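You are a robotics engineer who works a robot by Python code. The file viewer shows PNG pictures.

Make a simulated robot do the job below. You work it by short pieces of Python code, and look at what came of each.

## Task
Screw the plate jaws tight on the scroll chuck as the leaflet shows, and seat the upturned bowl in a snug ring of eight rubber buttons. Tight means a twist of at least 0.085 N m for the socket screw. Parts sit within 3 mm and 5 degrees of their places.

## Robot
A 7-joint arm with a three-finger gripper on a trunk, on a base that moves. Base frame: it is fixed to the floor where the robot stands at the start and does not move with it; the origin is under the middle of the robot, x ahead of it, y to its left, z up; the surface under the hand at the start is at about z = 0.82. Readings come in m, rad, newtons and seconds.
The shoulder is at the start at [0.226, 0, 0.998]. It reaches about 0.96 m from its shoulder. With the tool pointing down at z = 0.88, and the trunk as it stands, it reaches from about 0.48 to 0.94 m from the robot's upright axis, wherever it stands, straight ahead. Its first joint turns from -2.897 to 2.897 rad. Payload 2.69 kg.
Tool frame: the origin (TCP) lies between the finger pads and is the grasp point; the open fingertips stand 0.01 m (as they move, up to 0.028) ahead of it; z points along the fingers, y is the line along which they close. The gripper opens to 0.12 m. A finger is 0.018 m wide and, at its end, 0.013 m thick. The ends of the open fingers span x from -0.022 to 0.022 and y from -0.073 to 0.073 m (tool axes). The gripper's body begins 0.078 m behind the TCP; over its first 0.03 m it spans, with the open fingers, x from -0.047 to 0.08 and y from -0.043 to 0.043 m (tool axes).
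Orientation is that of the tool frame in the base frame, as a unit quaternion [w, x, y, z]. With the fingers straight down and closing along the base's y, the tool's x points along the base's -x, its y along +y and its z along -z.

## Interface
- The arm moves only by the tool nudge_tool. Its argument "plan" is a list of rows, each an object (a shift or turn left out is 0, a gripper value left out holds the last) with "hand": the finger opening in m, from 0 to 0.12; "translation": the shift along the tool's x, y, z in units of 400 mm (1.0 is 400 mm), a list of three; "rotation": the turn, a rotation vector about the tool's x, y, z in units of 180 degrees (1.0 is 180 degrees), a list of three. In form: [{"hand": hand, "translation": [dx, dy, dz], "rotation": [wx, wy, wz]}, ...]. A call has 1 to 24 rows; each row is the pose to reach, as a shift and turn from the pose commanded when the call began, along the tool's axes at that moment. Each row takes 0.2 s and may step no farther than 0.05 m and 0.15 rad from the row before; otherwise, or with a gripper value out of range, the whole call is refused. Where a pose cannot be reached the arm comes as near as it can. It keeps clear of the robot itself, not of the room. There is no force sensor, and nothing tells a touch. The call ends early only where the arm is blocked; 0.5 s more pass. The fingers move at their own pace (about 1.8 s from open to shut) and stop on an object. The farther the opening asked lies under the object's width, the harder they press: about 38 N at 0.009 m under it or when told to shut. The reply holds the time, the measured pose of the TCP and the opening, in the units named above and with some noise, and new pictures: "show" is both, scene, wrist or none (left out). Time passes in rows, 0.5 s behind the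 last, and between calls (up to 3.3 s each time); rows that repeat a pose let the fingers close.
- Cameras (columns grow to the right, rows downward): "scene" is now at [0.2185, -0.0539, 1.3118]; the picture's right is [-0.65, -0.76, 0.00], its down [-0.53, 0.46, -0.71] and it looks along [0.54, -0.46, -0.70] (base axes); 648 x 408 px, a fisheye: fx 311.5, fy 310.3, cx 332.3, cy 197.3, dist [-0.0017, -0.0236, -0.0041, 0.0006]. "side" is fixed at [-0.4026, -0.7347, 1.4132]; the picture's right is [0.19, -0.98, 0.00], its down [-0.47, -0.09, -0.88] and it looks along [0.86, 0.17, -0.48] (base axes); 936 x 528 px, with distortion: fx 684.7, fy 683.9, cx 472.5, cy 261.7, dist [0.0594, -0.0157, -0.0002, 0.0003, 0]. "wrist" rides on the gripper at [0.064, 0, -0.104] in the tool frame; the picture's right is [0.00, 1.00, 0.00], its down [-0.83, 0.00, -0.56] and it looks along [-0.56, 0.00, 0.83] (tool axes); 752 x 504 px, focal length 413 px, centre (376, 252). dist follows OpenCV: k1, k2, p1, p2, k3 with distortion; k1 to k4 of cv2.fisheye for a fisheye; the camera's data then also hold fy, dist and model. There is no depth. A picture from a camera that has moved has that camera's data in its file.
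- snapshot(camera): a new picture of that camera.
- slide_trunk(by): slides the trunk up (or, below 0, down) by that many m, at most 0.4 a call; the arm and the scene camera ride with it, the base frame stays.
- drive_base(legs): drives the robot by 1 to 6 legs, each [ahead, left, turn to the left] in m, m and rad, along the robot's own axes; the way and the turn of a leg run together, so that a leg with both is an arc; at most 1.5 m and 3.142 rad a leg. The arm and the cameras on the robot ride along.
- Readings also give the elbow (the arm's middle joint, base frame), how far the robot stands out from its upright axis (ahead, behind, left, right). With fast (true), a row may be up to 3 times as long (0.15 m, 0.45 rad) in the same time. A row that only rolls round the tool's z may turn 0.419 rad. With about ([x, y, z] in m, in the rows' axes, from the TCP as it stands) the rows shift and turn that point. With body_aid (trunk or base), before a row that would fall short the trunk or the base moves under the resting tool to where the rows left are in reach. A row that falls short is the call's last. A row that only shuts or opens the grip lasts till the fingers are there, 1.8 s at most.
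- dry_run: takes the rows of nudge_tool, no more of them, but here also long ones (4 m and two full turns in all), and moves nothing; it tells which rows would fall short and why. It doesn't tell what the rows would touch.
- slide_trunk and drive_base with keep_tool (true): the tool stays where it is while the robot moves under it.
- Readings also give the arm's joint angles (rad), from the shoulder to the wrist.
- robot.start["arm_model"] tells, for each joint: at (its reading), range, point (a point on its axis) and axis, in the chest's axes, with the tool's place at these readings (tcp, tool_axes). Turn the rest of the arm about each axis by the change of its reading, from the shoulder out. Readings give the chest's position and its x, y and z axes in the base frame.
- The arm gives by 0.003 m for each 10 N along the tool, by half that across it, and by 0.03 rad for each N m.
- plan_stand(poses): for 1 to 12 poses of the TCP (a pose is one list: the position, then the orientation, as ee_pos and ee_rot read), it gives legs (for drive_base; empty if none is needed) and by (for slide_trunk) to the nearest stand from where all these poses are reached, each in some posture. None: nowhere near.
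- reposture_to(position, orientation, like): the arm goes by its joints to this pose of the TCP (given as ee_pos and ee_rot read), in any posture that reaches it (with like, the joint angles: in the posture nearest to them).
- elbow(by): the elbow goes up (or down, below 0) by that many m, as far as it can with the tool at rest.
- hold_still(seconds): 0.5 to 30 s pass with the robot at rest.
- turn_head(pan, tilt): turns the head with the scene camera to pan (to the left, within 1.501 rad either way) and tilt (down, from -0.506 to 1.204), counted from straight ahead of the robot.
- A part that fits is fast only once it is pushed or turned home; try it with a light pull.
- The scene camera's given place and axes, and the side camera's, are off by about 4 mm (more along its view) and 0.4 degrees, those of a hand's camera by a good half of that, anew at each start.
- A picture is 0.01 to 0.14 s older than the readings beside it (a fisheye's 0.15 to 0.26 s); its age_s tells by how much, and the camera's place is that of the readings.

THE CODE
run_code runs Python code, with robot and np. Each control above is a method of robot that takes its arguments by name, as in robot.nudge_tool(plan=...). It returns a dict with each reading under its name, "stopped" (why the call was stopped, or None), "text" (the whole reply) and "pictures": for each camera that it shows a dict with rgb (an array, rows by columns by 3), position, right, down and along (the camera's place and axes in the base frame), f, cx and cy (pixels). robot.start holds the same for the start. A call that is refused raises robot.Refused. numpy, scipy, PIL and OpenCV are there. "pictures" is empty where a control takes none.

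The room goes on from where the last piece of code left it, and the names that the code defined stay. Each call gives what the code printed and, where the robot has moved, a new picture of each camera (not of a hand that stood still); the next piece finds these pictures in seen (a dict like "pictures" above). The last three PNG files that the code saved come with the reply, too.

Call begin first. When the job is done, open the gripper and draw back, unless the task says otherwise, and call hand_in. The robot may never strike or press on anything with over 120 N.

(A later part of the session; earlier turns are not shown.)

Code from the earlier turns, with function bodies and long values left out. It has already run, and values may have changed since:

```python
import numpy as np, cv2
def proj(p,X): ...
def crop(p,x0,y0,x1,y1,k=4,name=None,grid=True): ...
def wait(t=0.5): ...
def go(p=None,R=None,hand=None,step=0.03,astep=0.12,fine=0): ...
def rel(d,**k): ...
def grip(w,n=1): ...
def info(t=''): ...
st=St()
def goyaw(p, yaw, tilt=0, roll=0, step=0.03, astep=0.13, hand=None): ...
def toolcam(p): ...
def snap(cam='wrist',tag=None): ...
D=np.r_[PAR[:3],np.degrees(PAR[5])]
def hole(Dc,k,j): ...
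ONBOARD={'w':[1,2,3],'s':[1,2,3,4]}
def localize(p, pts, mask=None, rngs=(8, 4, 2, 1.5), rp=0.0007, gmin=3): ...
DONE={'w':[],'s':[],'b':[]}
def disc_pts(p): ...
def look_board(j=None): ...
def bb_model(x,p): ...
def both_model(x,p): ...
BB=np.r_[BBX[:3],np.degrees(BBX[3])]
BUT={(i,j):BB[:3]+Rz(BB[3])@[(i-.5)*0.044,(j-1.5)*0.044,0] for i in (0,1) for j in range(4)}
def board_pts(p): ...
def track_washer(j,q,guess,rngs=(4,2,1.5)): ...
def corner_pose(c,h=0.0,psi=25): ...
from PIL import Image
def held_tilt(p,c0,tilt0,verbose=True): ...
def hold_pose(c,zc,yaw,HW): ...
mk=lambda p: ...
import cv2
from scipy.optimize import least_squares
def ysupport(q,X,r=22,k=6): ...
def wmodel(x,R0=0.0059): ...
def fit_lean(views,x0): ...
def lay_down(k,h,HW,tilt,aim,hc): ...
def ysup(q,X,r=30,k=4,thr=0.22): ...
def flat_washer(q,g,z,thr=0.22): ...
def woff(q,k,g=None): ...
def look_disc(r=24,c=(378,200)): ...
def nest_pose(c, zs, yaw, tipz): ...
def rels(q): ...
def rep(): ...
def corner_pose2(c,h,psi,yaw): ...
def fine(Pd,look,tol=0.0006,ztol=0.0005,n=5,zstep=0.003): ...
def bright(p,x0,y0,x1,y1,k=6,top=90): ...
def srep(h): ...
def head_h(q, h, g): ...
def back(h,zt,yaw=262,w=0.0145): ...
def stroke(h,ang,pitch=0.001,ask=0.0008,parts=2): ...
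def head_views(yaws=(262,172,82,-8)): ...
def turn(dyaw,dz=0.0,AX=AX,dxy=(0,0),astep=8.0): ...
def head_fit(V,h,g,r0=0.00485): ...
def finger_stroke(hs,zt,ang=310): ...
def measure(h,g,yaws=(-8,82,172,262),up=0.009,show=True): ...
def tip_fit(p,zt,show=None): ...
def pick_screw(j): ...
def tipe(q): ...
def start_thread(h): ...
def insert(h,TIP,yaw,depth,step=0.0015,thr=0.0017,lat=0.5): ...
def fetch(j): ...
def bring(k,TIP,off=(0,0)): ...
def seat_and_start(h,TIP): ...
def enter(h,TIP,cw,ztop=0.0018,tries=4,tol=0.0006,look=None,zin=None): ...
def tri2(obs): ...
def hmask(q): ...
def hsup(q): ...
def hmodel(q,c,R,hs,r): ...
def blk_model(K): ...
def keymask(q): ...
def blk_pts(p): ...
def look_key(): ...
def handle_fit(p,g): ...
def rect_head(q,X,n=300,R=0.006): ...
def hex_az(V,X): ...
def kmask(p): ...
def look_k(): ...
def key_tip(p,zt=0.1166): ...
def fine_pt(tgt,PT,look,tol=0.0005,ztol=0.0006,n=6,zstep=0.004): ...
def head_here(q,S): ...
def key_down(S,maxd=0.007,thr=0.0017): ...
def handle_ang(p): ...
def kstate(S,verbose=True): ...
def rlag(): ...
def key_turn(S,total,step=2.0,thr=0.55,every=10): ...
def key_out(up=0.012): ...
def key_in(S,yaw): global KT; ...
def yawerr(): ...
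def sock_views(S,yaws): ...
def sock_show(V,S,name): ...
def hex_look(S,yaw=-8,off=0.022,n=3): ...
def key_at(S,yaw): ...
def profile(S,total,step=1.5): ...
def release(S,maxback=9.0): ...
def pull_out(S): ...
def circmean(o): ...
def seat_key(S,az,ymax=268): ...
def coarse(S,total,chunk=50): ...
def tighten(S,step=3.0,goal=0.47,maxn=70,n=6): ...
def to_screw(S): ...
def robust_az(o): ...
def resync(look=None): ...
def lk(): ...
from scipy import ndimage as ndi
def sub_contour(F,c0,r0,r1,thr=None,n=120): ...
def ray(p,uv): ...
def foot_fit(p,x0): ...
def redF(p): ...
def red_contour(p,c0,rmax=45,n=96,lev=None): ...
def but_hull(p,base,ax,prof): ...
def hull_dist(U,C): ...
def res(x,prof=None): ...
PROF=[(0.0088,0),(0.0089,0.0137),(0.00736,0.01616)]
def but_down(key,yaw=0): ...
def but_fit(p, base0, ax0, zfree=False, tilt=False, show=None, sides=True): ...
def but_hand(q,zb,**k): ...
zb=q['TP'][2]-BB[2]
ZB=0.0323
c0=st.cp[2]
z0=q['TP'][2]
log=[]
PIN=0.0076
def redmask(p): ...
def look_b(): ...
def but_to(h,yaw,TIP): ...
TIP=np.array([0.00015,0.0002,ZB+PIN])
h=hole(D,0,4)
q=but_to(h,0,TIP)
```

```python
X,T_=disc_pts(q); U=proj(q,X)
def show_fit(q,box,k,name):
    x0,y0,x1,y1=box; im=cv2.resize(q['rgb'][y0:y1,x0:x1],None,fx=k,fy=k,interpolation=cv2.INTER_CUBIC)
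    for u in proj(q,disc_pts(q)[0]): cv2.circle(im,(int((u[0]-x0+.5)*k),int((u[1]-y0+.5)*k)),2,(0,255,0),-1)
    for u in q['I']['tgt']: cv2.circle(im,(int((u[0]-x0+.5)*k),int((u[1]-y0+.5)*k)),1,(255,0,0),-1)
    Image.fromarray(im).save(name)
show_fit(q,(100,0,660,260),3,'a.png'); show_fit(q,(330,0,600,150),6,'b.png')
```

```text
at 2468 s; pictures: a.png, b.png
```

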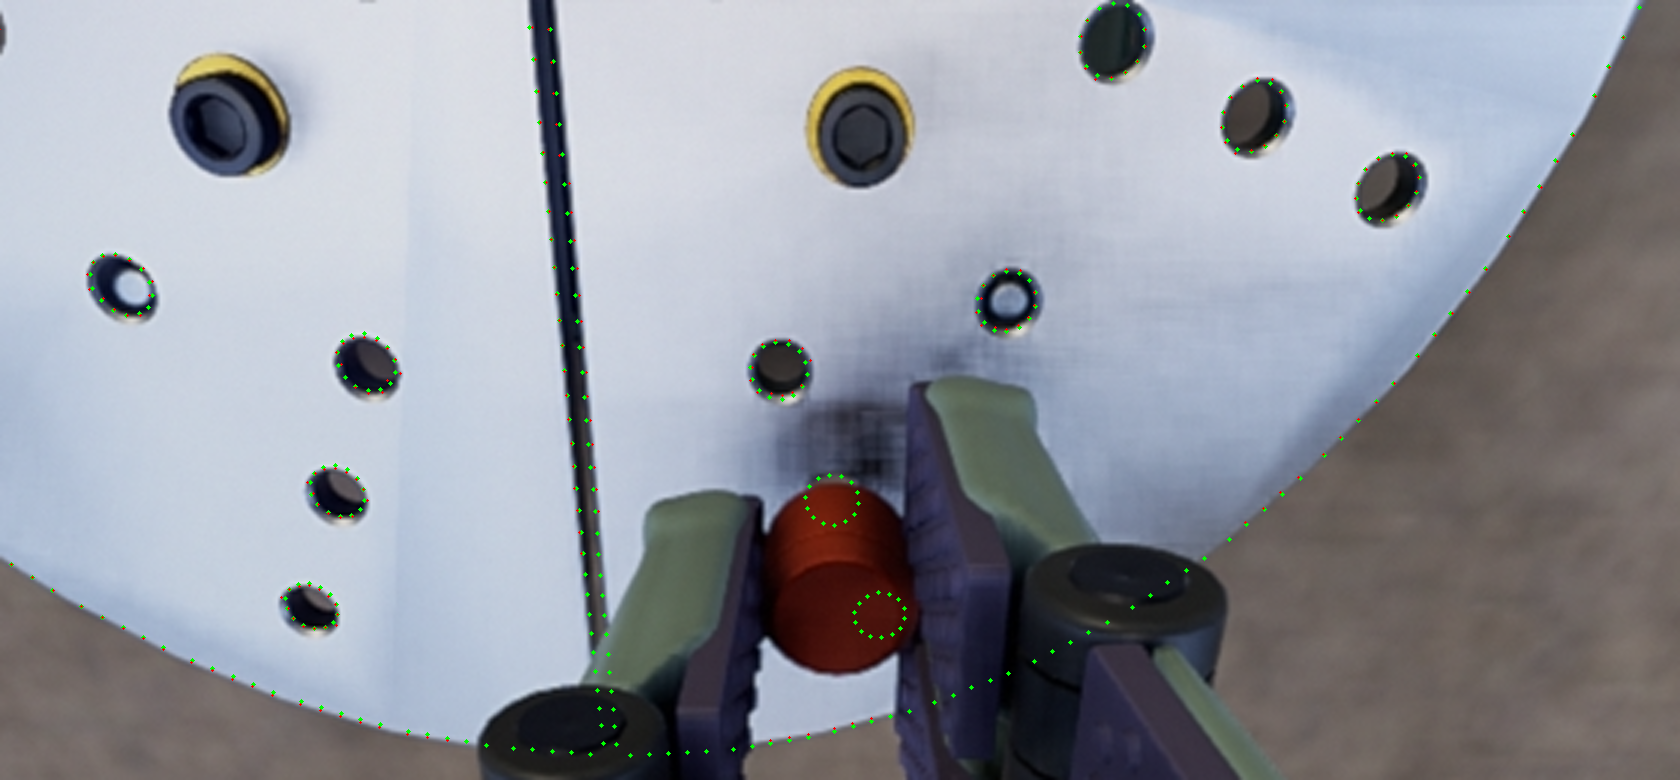

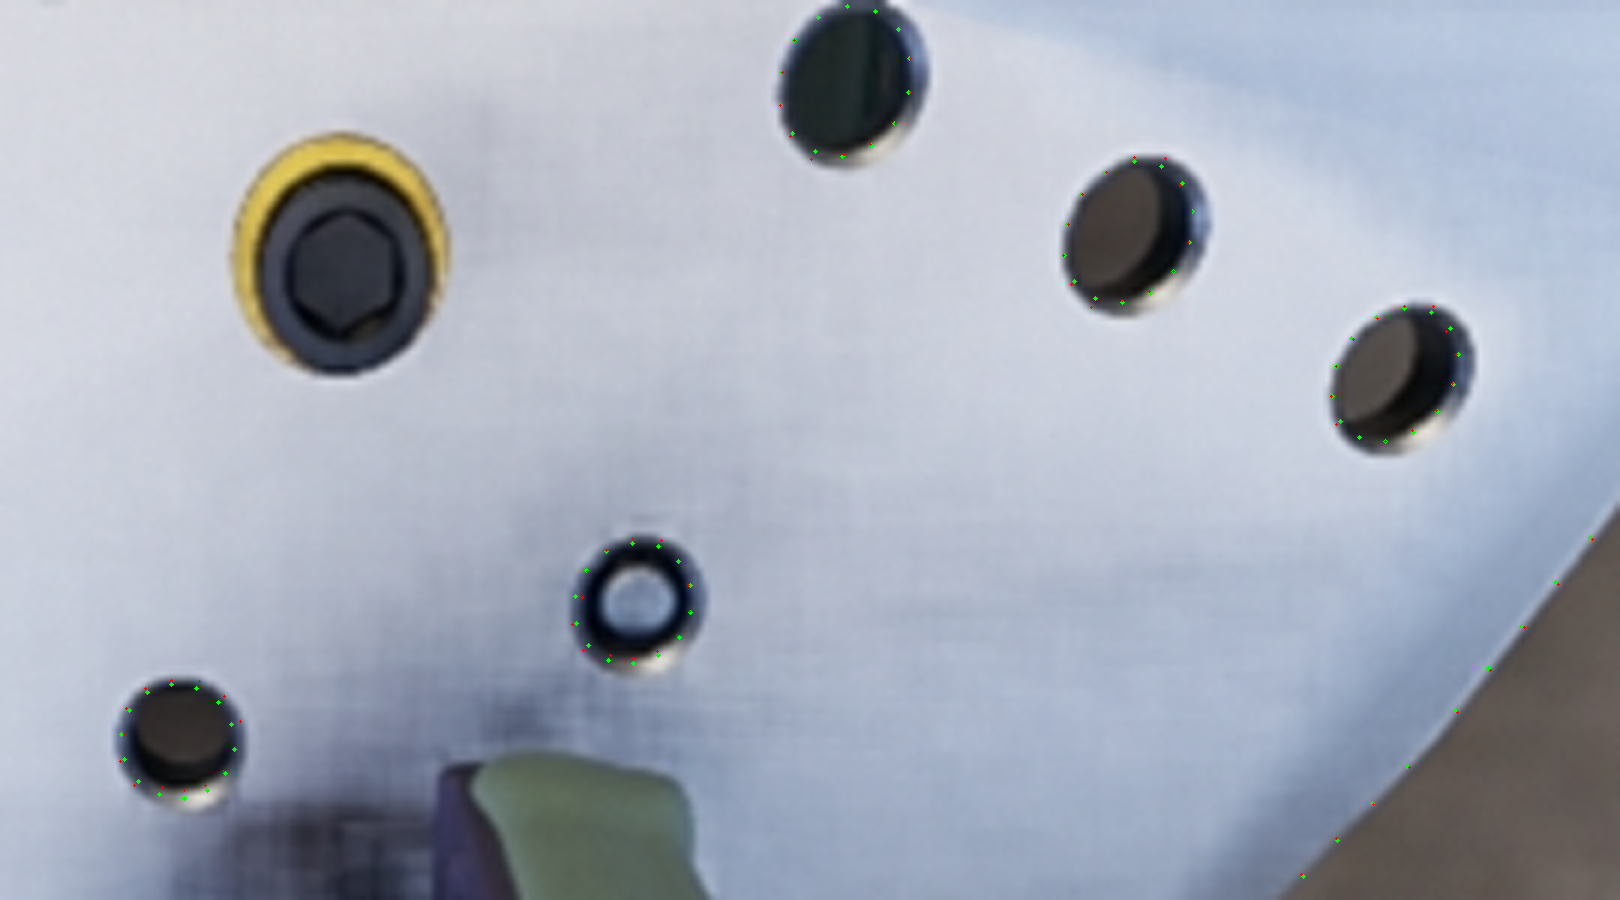

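```python
def tipe(q,h,TIP): return q['TP']+q['TR']@TIP-h
def but_enter(h,TIP,tries=5,tol=0.0005):
    for t in range(tries):
        q,d=fine_pt(h+[0,0,0.0014],TIP,look_b,tol=tol,ztol=0.0008,n=7)
        c0=st.cp[2]; e0=tipe(q,h,TIP)[2]
        for dz in (0.003,0.0015):
            rel([0,0,-dz],step=0.001); q=look_b(); e=tipe(q,h,TIP); print('  in?',np.round(e*1e3,2))
            if e[2]<-0.0011: return q,c0-e0
        rel([0,0,0.0045],step=0.0015)
    raise RuntimeError('did not enter')
def but_push(h,TIP,cz,maxlag=0.006,step=0.0015):
    # cz: commanded z at which the free tip would be level with the plate
    while True:
        rel([0,0,-step],step=0.001); q=look_b(); e=tipe(q,h,TIP); lag=e[2]-(st.cp[2]-cz)
        print('  tip',np.round(e*1e3,2),'lag %.1f'%(lag*1e3),'w',st.w,'in hand',np.round(but_hand(q,TIP[2]-PIN)[0][:2]*1e3,2))
        if lag>maxlag or e[2]<-0.0105: return q,e,lag
q,cz=but_enter(h,TIP)
q,e,lag=but_push(h,TIP,cz,maxlag=0.005)
crop(q,300,110,460,250,6,'a.png')
```

```text
need [-0.53 -0.29 -5.73]
  need [-0.67 -0.17 -0.79]
  need [-0.63 -0.19 -0.9 ]
  need [ 0.22 -1.19 -0.59]
  need [-0.68  0.07 -0.71]
  need [0.17 0.22 0.44]
  in? [-0.28  0.19 -1.38]
  tip [-0.43  0.07 -3.76] lag -0.2 w 0.0167 in hand [0.08 0.5 ]
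  tip [-0.5   0.06 -4.57] lag 0.5 w 0.0167 in hand [0.09 0.52]
  tip [-0.31 -0.01 -6.23] lag 0.3 w 0.0167 in hand [0.08 0.48]
  tip [-0.34 -0.05 -7.55] lag 0.5 w 0.0167 in hand [0.03 0.5 ]
  tip [-0.36 -0.09 -7.8 ] lag 1.7 w 0.0167 in hand [0.03 0.55]
  tip [-0.38 -0.08 -7.79] lag 3.3 w 0.0167 in hand [0.02 0.53]
  tip [-0.35 -0.1  -7.86] lag 4.7 w 0.0167 in hand [0.08 0.49]
  tip [-0.34 -0.11 -7.86] lag 6.2 w 0.0167 in hand [0.03 0.54]
at 2484 s; pictures: scene, wrist, side, a.png
```

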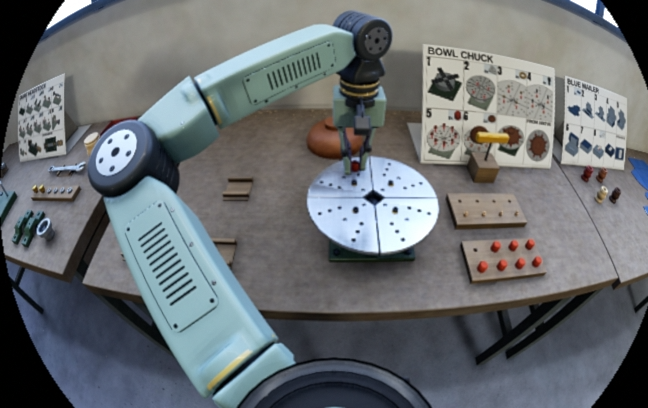

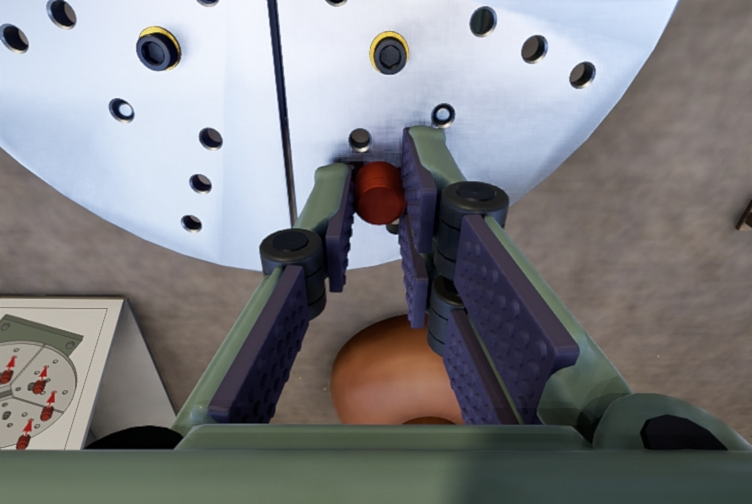

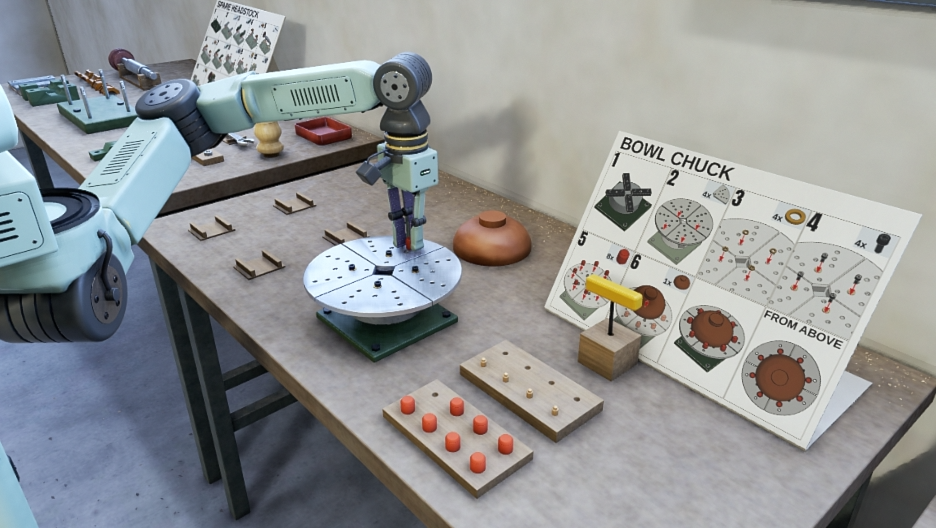

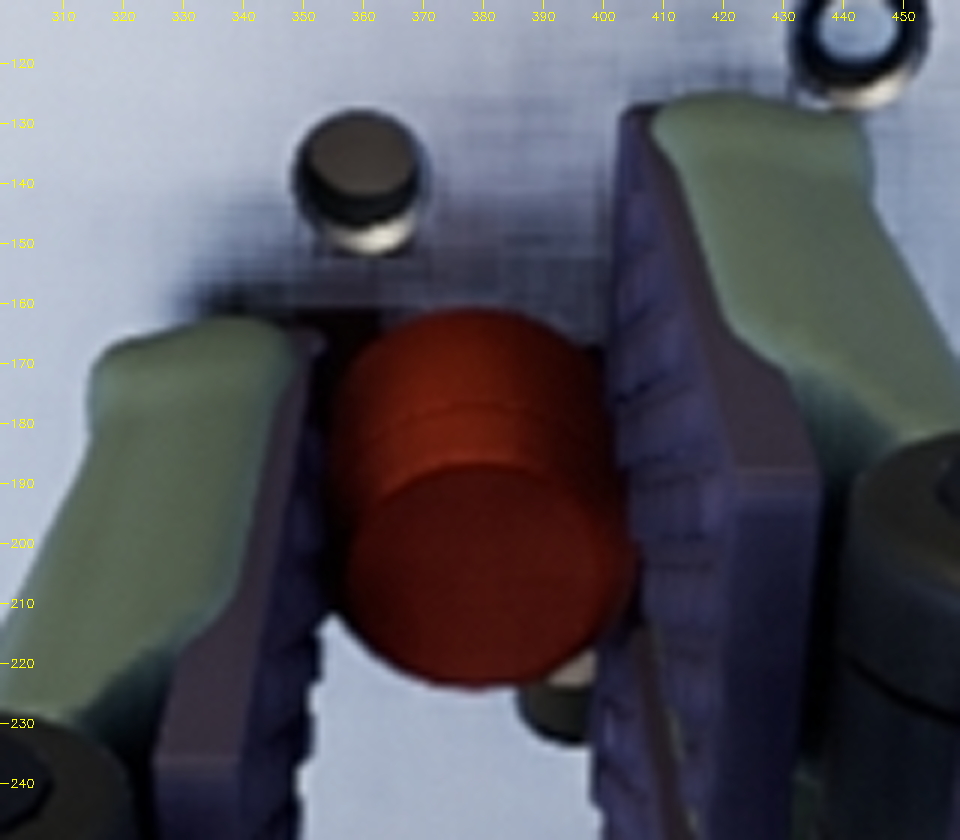

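```python
def but_pull(h,TIP,cz,lag,ups=(0.001,0.001,0.001,0.001)):
    rel([0,0,lag],step=0.002); q=look_b(); e0=tipe(q,h,TIP); print('  relaxed',np.round(e0*1e3,2))
    for dz in ups:
        rel([0,0,dz],step=0.001); q=look_b(); e=tipe(q,h,TIP); lg=e[2]-(st.cp[2]-cz)
        print('  pull',np.round(e*1e3,2),'lag %.1f'%(lg*1e3),'in hand',np.round(but_hand(q,TIP[2]-PIN)[0][:2]*1e3,2))
        if e[2]-e0[2]>0.0015: break
    return q,e,lg
q,e,lg=but_pull(h,TIP,cz,lag)
```

```text
relaxed [-0.46 -0.09 -6.71]
  pull [-0.31 -0.1  -5.78] lag 1.1 in hand [0.08 0.57]
  pull [-0.31 -0.14 -4.61] lag 1.2 in hand [0.08 0.52]
at 2488 s; pictures: scene, wrist, side
```

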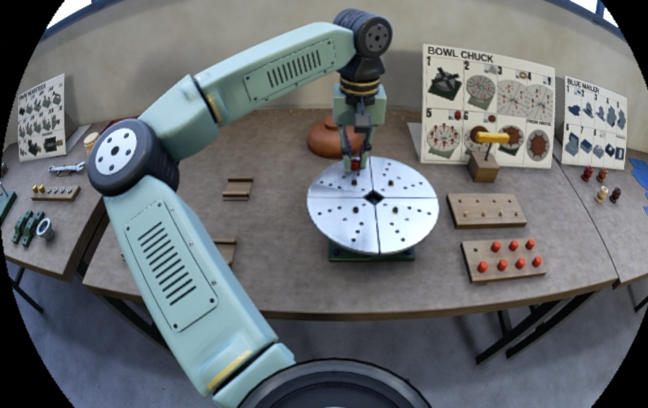

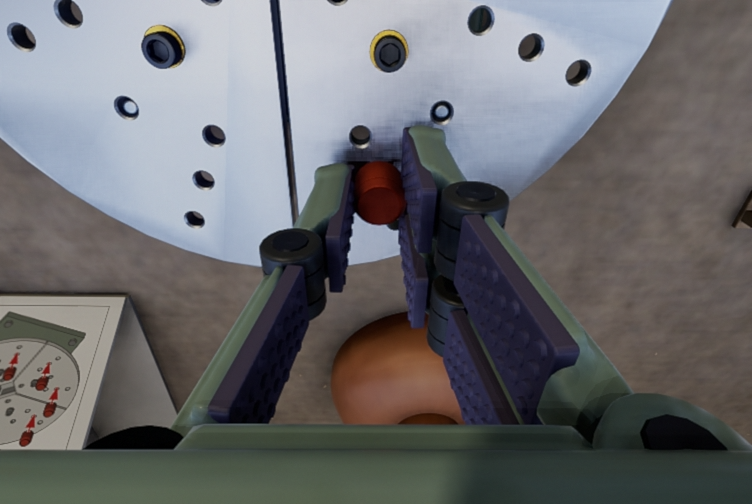

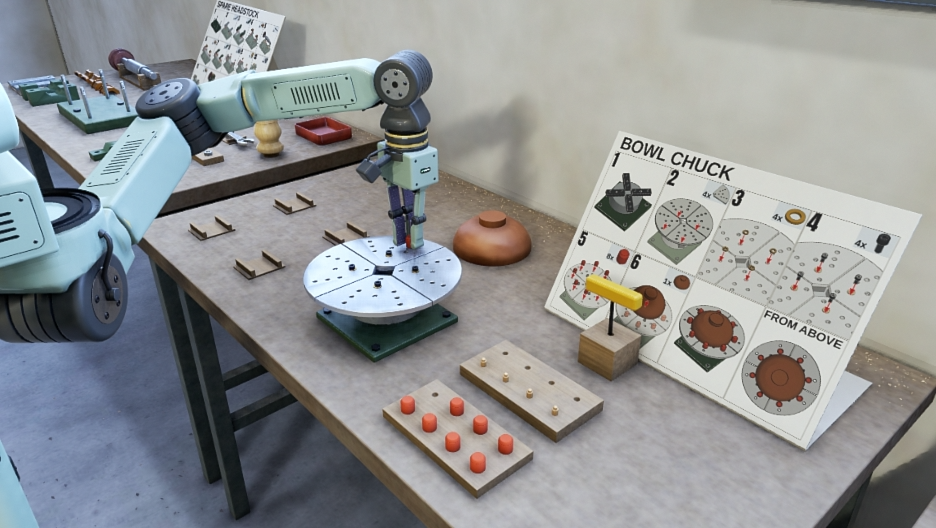

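```python
cz+=0.0008
q,e,lag=but_push(h,TIP,cz,maxlag=0.0095,step=0.002)
wait(1.0)
q,e,lg=but_pull(h,TIP,cz,lag-0.001)
```

```text
tip [-0.32  0.23 -7.25] lag 1.4 w 0.0167 in hand [0.02 0.5 ]
  tip [-0.28  0.28 -7.87] lag 2.8 w 0.0167 in hand [0.02 0.52]
  tip [-0.26  0.28 -7.88] lag 4.8 w 0.0167 in hand [-0.    0.48]
  tip [-0.22  0.24 -7.89] lag 6.8 w 0.0167 in hand [0.05 0.49]
  tip [-0.25  0.24 -7.87] lag 8.8 w 0.0167 in hand [-0.01  0.54]
  tip [-0.15  0.26 -7.97] lag 10.7 w 0.0167 in hand [-0.06  0.52]
  relaxed [-0.43  0.16 -7.69]
  pull [-0.21  0.16 -7.73] lag 0.2 in hand [-0.05  0.51]
  pull [-0.23  0.15 -6.71] lag 0.3 in hand [-0.05  0.52]
  pull [-0.12  0.14 -5.35] lag 0.6 in hand [0.03 0.54]
at 2500 s; pictures: scene, wrist, side
```

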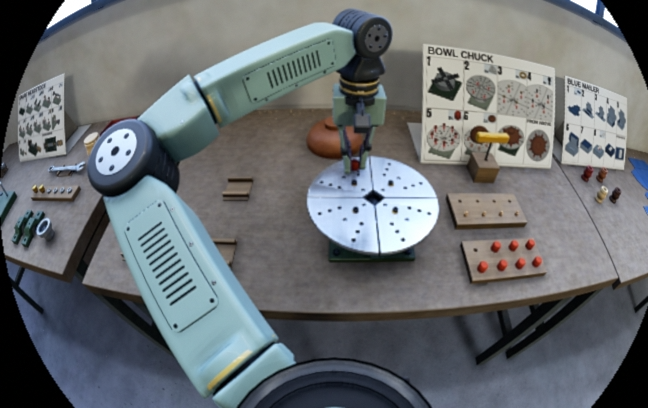

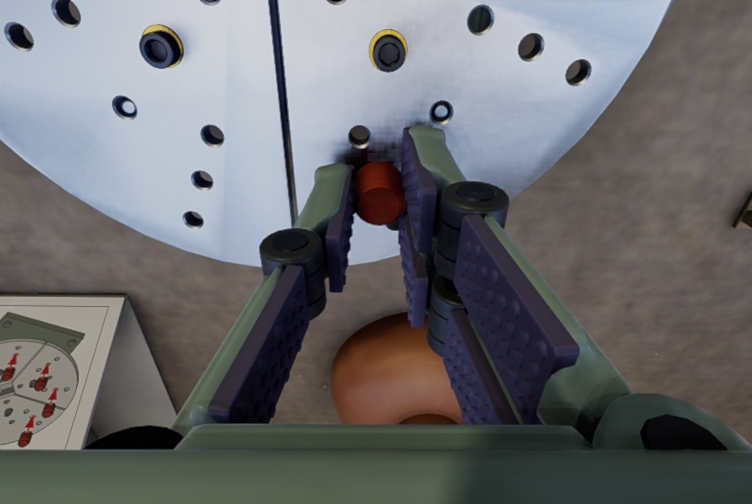

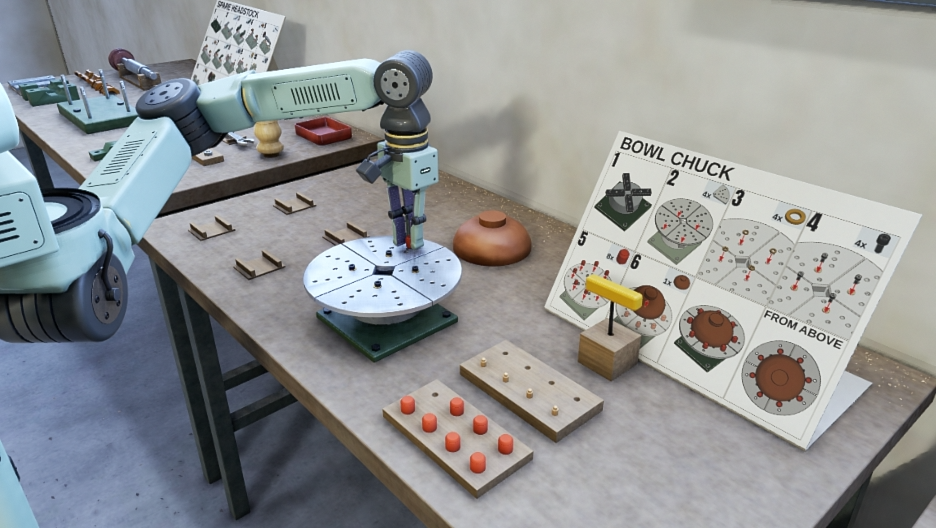

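```python
def but_release(h,TIP,cz,lag):
    rel([0,0,lag-0.001],step=0.002); q=look_b(); e=tipe(q,h,TIP); print('  before release',np.round(e*1e3,2))
    grip(0.030); q=look_b()
    b,a,m,n=but_fit(q,h.copy(),np.array([0,0,1.]),sides=True); print('  released: off',np.round((b-h)*1e3,2),'res %.2f'%m)
    rel([0,0,0.02],step=0.005); q=look_b()
    b,a,m,n=but_fit(q,h.copy(),np.array([0,0,1.]),show='a.png'); print('  from above: off',np.round((b-h)*1e3,2),'res %.2f'%m)
    return q
q,e,lag=but_push(h,TIP,cz,maxlag=0.003,step=0.002)
q=but_release(h,TIP,cz,lag); DONE['b'].append((0,4))
```

```text
tip [-0.29  0.04 -6.17] lag 1.8 w 0.0167 in hand [-0.    0.52]
  tip [-0.24  0.29 -7.69] lag 2.3 w 0.0167 in hand [-0.06  0.54]
  tip [-0.2   0.25 -7.97] lag 4.0 w 0.0167 in hand [-0.07  0.53]
  before release [-0.24  0.21 -7.78]
  released: off [-0.2   0.46 -0.  ] res 0.46
  from above: off [-0.19  0.42 -0.  ] res 0.51
at 2508 s; pictures: scene, wrist, side, a.png
```

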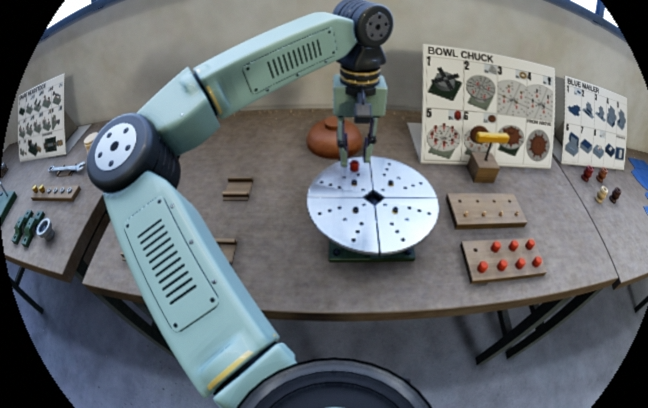

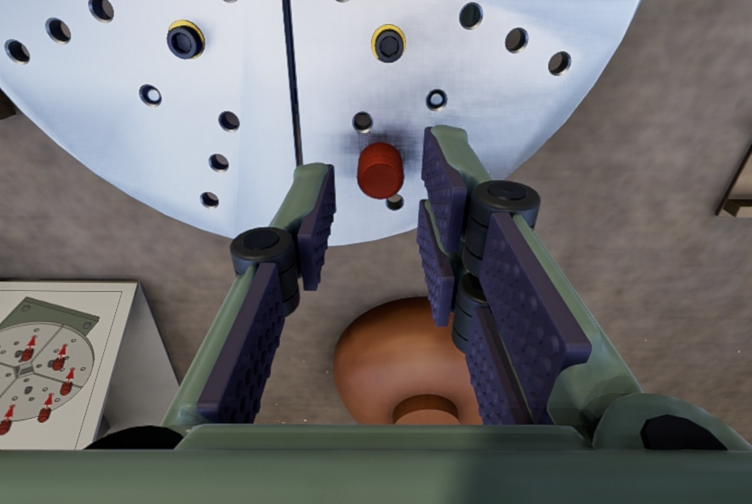

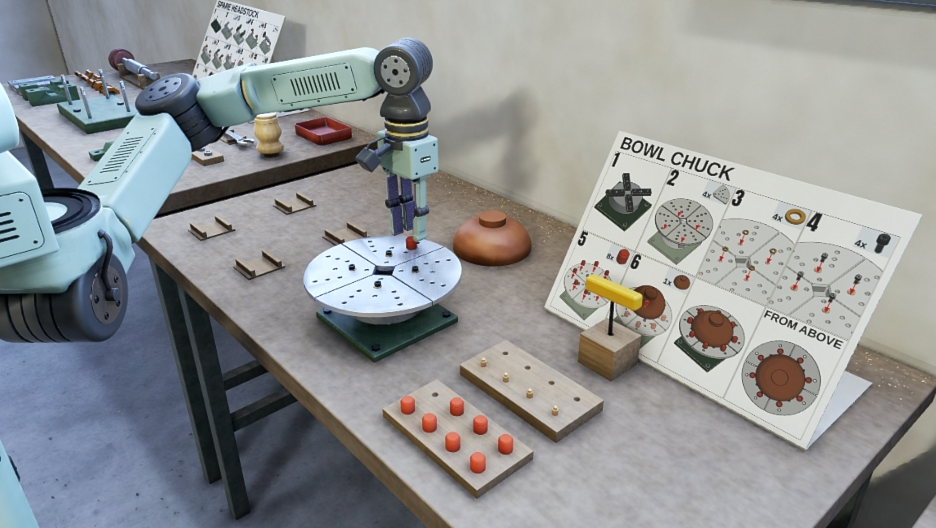

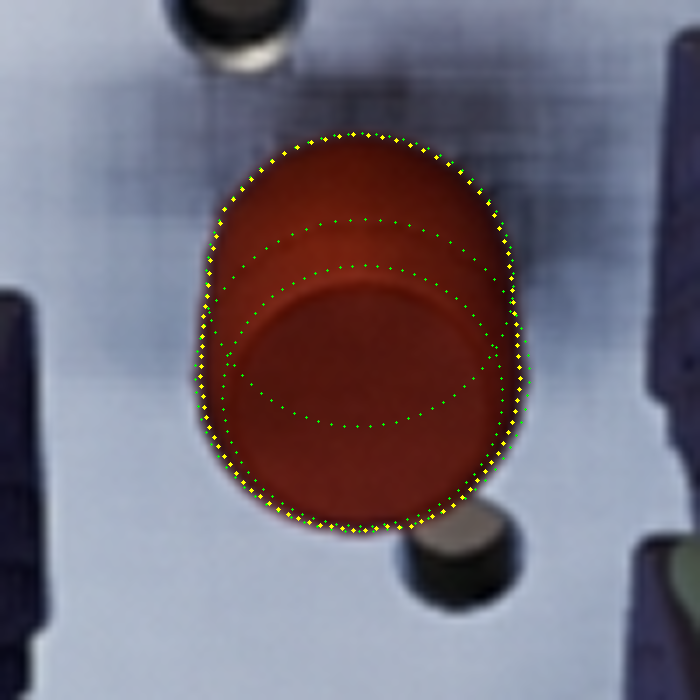

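```python
def look_bb():
    wait(); p=snap(); q=localize(p,board_pts); assert q['I']['inl']>50 and np.linalg.norm(q['e'][:3])<0.004,(q['I']['inl'],q['e']); return q
def but_pick(key):
    c=BUT[key]
    go(np.r_[st.cp[:2],0.99],step=0.02,hand=0.030)
    goyaw(np.r_[c[:2],0.99],0,step=0.035)
    go(np.r_[c[:2],0.915],step=0.02); resync(look_board)
    q,d=but_down(key)
    zb=q['TP'][2]-BB[2]; b=but_hand(q,zb)[0]; print('  button in tool',np.round(b*1e3,2)); assert abs(b[:2]).max()<0.0025
    ONBOARD['b'].remove(key)
    grip(0.006); q=look_board(); zb=q['TP'][2]-BB[2]; print('  w',st.w,'zb %.2f'%(zb*1e3)); assert 0.0155<st.w<0.018
    rel([0,0,0.014],step=0.003); q=look_board(); b=but_hand(q,zb)[0]; print('  lifted, in hand',np.round(b*1e3,2),st.w)
    assert abs(b[0]-0.0001)<0.0008 and abs(b[1]-0.0003)<0.0008 and 0.0155<st.w<0.018
    return np.array([b[0],0.0004,zb+PIN])
def but_place(kj,TIP):
    h=hole(D,*kj); q=but_to(h,0,TIP); b=but_hand(q,TIP[2]-PIN)[0]; print('  at disc',q['I']['inl'],np.round(tipe(q,h,TIP)*1e3,2),'in hand',np.round(b*1e3,2))
    assert abs(b[0]-TIP[0])<0.0007
    q,cz=but_enter(h,TIP); q,e,lag=but_push(h,TIP,cz,maxlag=0.004,step=0.002)
    assert e[2]<-0.0072,'not home'
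    q=but_release(h,TIP,cz,lag); DONE['b'].append(kj); return q
TIP=but_pick((1,2)); q=but_place((0,7),TIP)
```

```text
resync [3.44 0.42 1.5 ]
resync [-0.03  0.8  -2.4 ]
  first [ 0.01 -0.96 -0.42]
  need [ 0.95  0.7  -5.76]
  need [ 0.85  0.26 -0.23]
  need [ 0.85  0.24 -0.24]
  need [-0.57  0.62 -0.35]
  button in tool [ 0.15  1.19 32.65]
  w 0.0168 zb 32.65
  lifted, in hand [-0.43  0.36 32.65] 0.0168
resync [-3.62 -0.53  2.35]
  at disc 212 [0.53 0.68 6.23] in hand [-0.36  0.63 32.65]
  need [-0.53 -0.68 -4.85]
  need [ 0.68  1.4  -1.67]
  need [0.66 0.37 1.49]
  need [-0.31  0.37  0.54]
  in? [ 0.96 -0.33 -1.64]
  tip [ 0.91 -0.3  -1.79] lag 2.3 w 0.0168 in hand [-0.31  0.47]
  tip [ 0.86 -0.14 -4.9 ] lag 1.2 w 0.0168 in hand [-0.22  0.44]
  tip [ 0.89 -0.17 -7.88] lag 0.3 w 0.0168 in hand [-0.06  0.5 ]
  tip [ 0.89 -0.15 -7.88] lag 2.3 w 0.0168 in hand [-0.06  0.52]
  tip [ 0.77 -0.14 -7.69] lag 4.4 w 0.0168 in hand [-0.23  0.46]
  before release [ 0.73  0.12 -7.67]
  released: off [ 0.44  0.21 -0.  ] res 0.48
  from above: off [ 0.49  0.41 -0.  ] res 0.65
at 2555 s; pictures: scene, wrist, side, a.png
```

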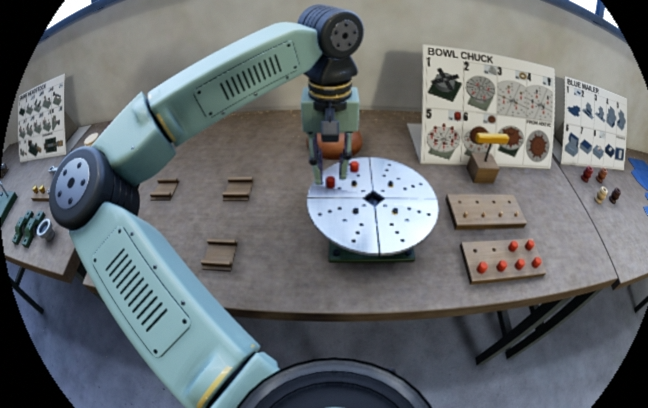

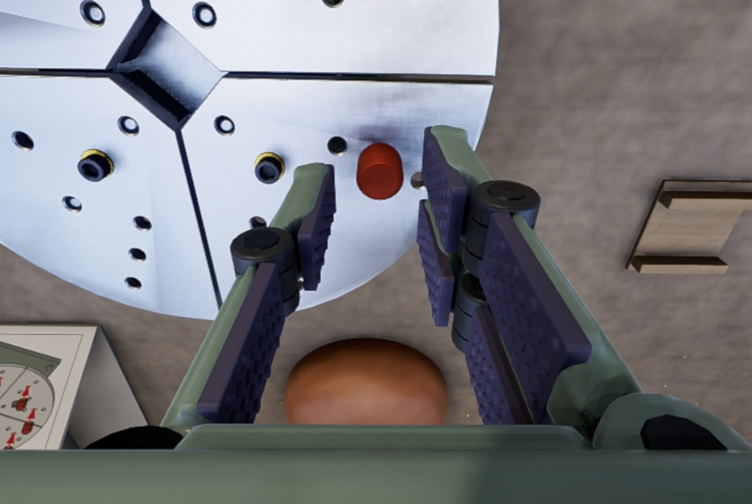

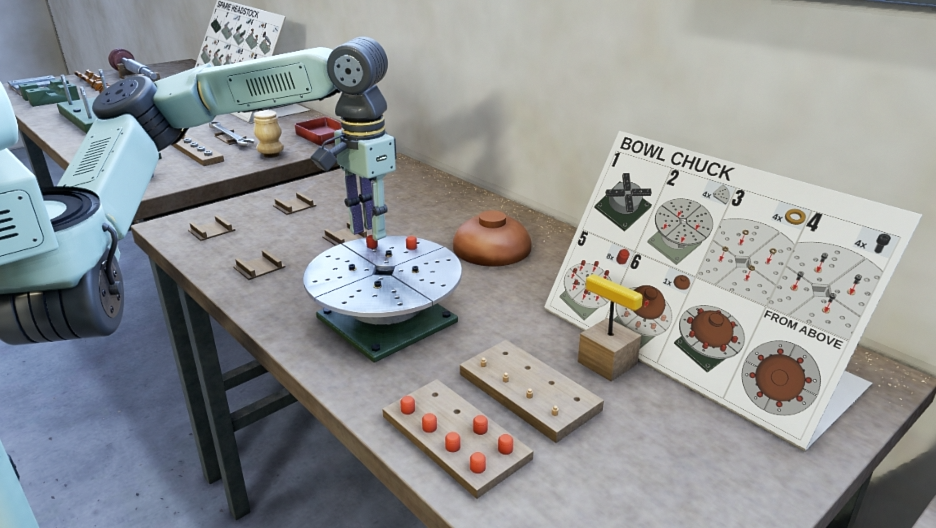

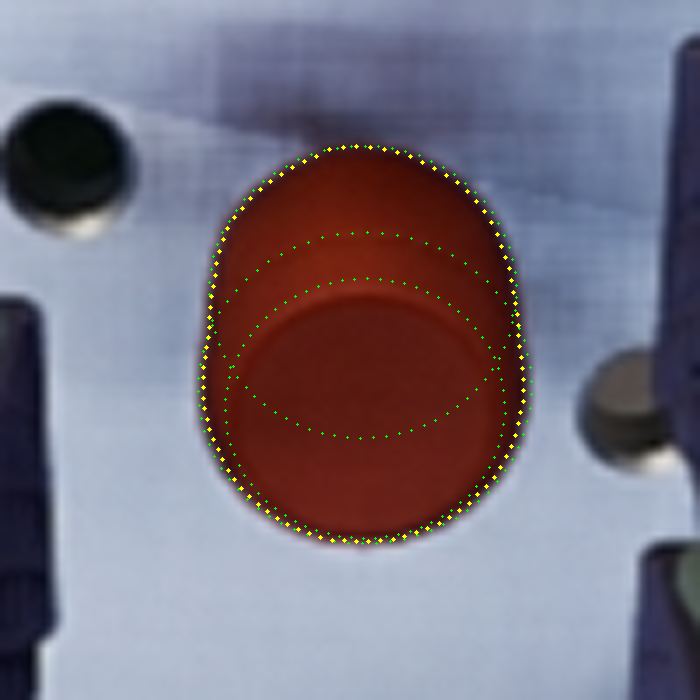

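```python
TIP=but_pick((1,1)); q=but_place((1,4),TIP); info()
TIP=but_pick((1,0)); q=but_place((1,7),TIP); info()
```

```text
resync [ 2.97  1.42 -1.42]
resync [-0.13 -0.31 -0.22]
  first [0.21 0.52 0.  ]
  need [ 0.36 -0.08 -5.22]
  need [ 1.05  0.06 -0.39]
  need [ 0.06 -0.02 -0.43]
  button in tool [-0.44  0.36 32.73]
  w 0.0172 zb 32.75
  lifted, in hand [-0.73  0.33 32.75] 0.0172
Traceback (most recent call last):
  File "code200", line 1, in <module>
    TIP=but_pick((1,1)); q=but_place((1,4),TIP); info()
  File "code199", line 13, in but_pick
    assert abs(b[0]-0.0001)<0.0008 and abs(b[1]-0.0003)<0.0008 and 0.0155<st.w<0.018
           ^^^^^^^^^^^^^^^^^^^^^^^^^^^^^^^^^^^^^^^^^^^^^^^^^^^^^^^^^^^^^^^^^^^^^^^^^
AssertionError
at 2577 s; pictures: scene, wrist, side
```

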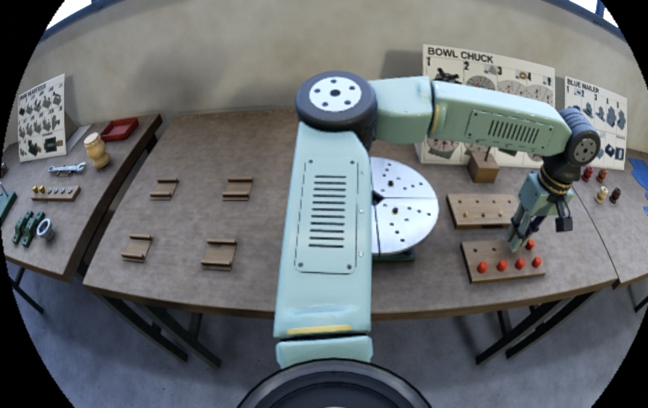

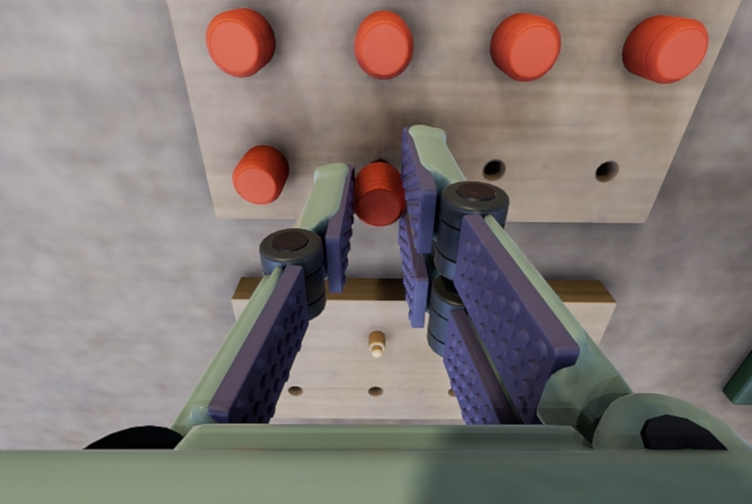

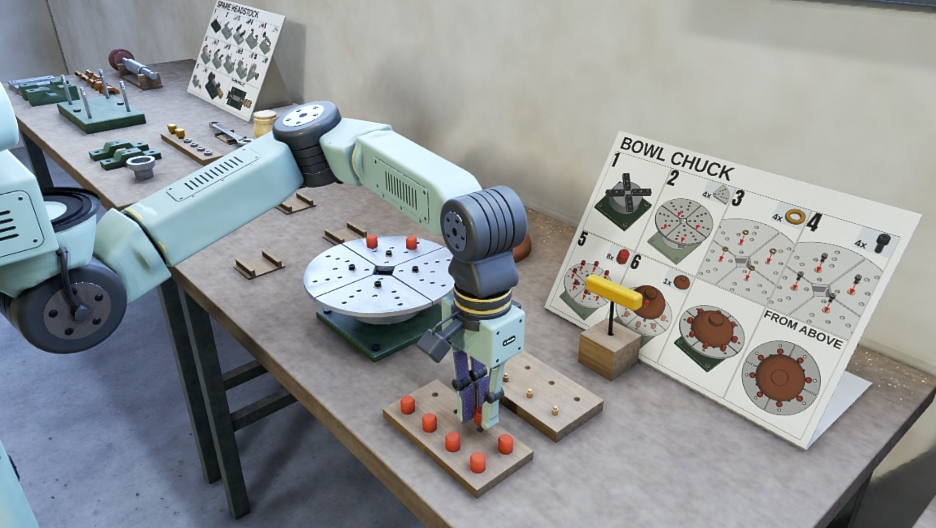

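```python
def but_pick(key):
    c=BUT[key]
    go(np.r_[st.cp[:2],0.99],step=0.02,hand=0.030)
    goyaw(np.r_[c[:2],0.99],0,step=0.035)
    go(np.r_[c[:2],0.915],step=0.02); resync(look_board)
    q,d=but_down(key)
    zb=q['TP'][2]-BB[2]; b=but_hand(q,zb)[0]; print('  button in tool',np.round(b*1e3,2)); assert abs(b[:2]).max()<0.0025
    ONBOARD['b'].remove(key)
    grip(0.006); q=look_board(); zb=q['TP'][2]-BB[2]; print('  w',st.w,'zb %.2f'%(zb*1e3)); assert 0.0155<st.w<0.018
    rel([0,0,0.014],step=0.003); q=look_board(); b=but_hand(q,zb)[0]; print('  lifted, in hand',np.round(b*1e3,2),st.w)
    assert abs(b[0])<0.0013 and abs(b[1]-0.0003)<0.001 and 0.0155<st.w<0.018
    return np.array([b[0],0.0005,zb+PIN])
TIP=np.array([-0.0007,0.0005,0.03275+PIN]); q=but_place((1,4),TIP); info()
```

```text
resync [-1.66 -2.02 -0.15]
  at disc 265 [-0.72  0.47  7.24] in hand [-0.66  0.56 32.75]
  need [ 0.69 -0.49 -5.86]
  need [-0.04 -0.26 -2.55]
  need [-0.4  -0.04 -0.12]
  in? [-0.61  0.17 -1.44]
  tip [ 0.81 -0.04 -4.28] lag -0.8 w 0.0172 in hand [-0.5   0.43]
  tip [ 0.91 -0.07 -7.51] lag -2.0 w 0.0172 in hand [-0.51  0.44]
  tip [ 0.3  -0.06 -8.41] lag -0.9 w 0.0172 in hand [-0.58  0.43]
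  tip [ 0.21 -0.05 -8.45] lag 1.0 w 0.0172 in hand [-0.59  0.46]
  tip [ 0.2  -0.05 -8.45] lag 3.0 w 0.0172 in hand [-0.54  0.45]
  tip [ 0.21 -0.06 -8.47] lag 5.0 w 0.0172 in hand [-0.59  0.45]
  before release [ 0.22 -0.06 -8.47]
  released: off [-0.33 -0.31 -0.  ] res 0.38
  from above: off [-0.4  -0.23 -0.  ] res 0.43
 p [0.5895 0.0086 0.9612] err(mm) [-0.79  1.26  3.87] yaw 0.18 z [ 0.005   0.0038 -1.    ] rerr [ 0.22 -0.29  0.18] w 0.0298 q [-1.145  1.855  1.154  2.119  1.11   1.758  2.07 ]
at 2603 s; pictures: scene, wrist, side, a.png
```

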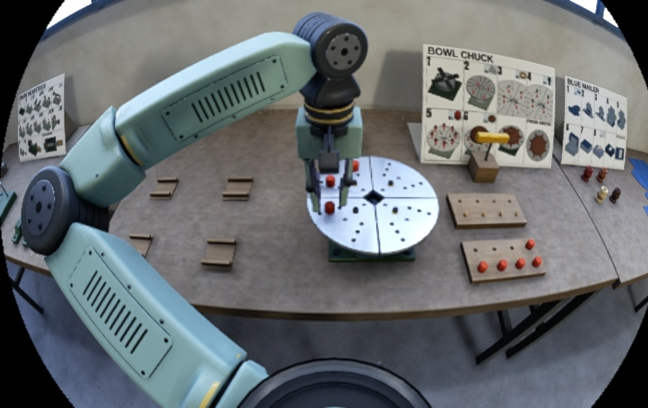

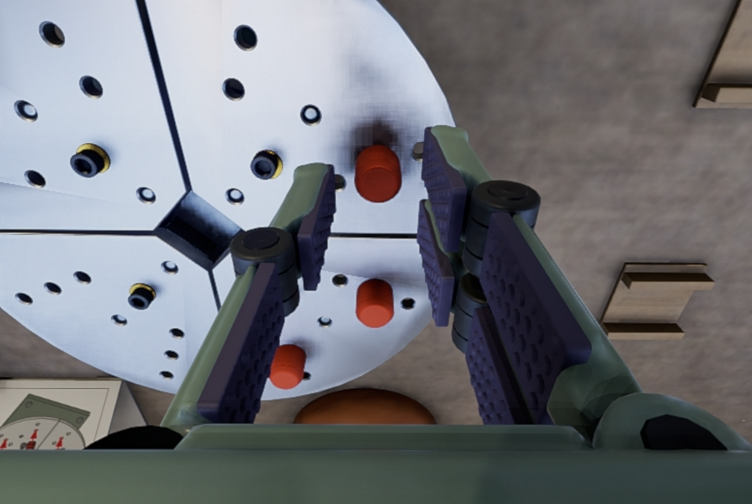

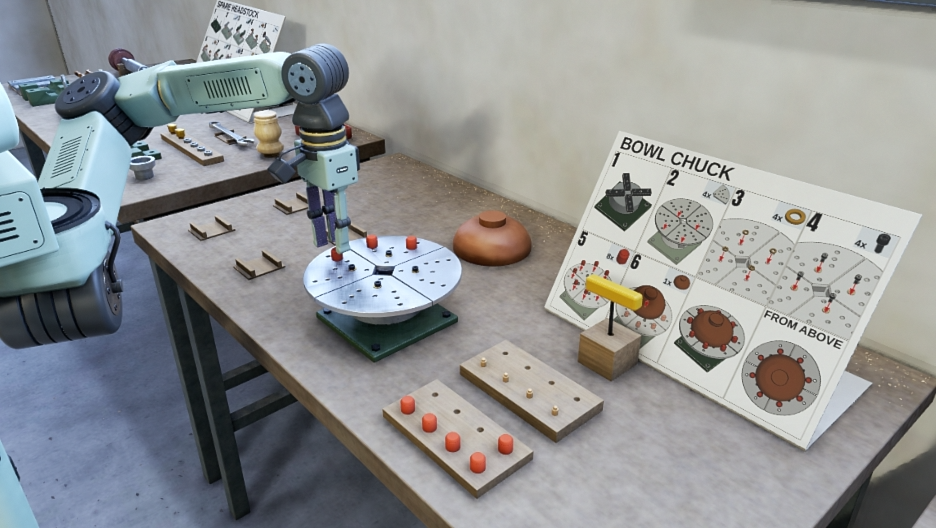

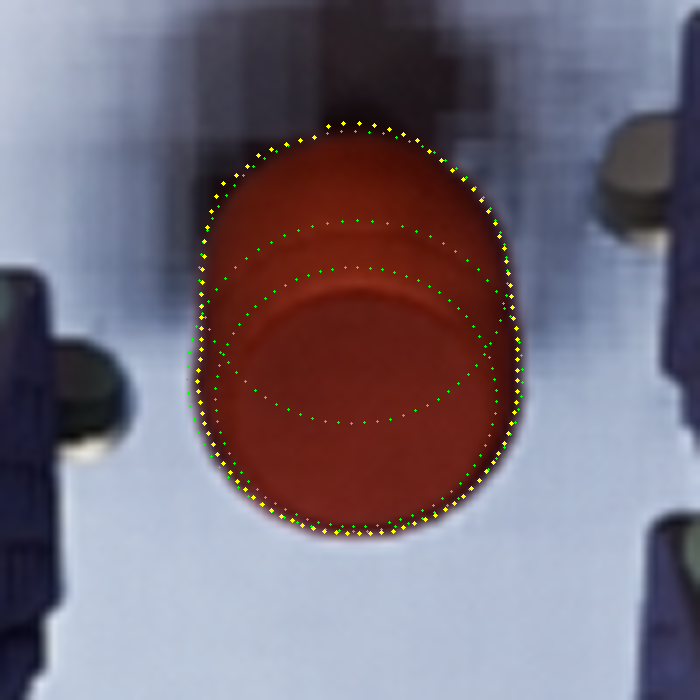

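```python
TIP=but_pick((1,0)); q=but_place((1,7),TIP); info()
TIP=but_pick((0,3)); q=but_place((3,7),TIP); info()
```

```text
resync [-0.76  0.4   0.08]
resync [ 0.52 -0.11 -0.83]
  first [-1.1  -0.4   0.82]
  need [-0.75 -1.09 -5.75]
  need [-0.5   0.71 -2.24]
  need [-0.42  0.53  1.37]
  need [-0.38 -0.47  0.34]
  button in tool [ 0.14 -0.03 31.96]
  w 0.0169 zb 31.91
  lifted, in hand [-0.19  0.4  31.91] 0.0169
resync [-0.57  0.03  1.51]
  at disc 241 [-0.28 -0.38  7.39] in hand [ 0.04  0.59 31.91]
  need [ 0.29  0.38 -6.  ]
  need [ 0.25  0.77 -2.31]
  need [ 1.23 -0.24  0.05]
  need [ 0.21 -0.23  0.23]
  in? [ 0.05  0.21 -0.7 ]
  in? [-0.09  0.19 -2.92]
  tip [-0.07  0.03 -4.36] lag 1.0 w 0.0169 in hand [0.03 0.36]
  tip [-0.07  0.05 -6.12] lag 1.2 w 0.0169 in hand [0.03 0.37]
  tip [-0.03  0.05 -7.17] lag 2.2 w 0.0169 in hand [0.1  0.46]
  tip [-0.02  0.04 -7.17] lag 4.2 w 0.0169 in hand [0.11 0.48]
Traceback (most recent call last):
  File "code202", line 1, in <module>
    TIP=but_pick((1,0)); q=but_place((1,7),TIP); info()
                           ~~~~~~~~~^^^^^^^^^^^
  File "code199", line 19, in but_place
    assert e[2]<-0.0072,'not home'
           ^^^^^^^^^^^^
AssertionError: not home
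at 2648 s; pictures: scene, wrist, side
```

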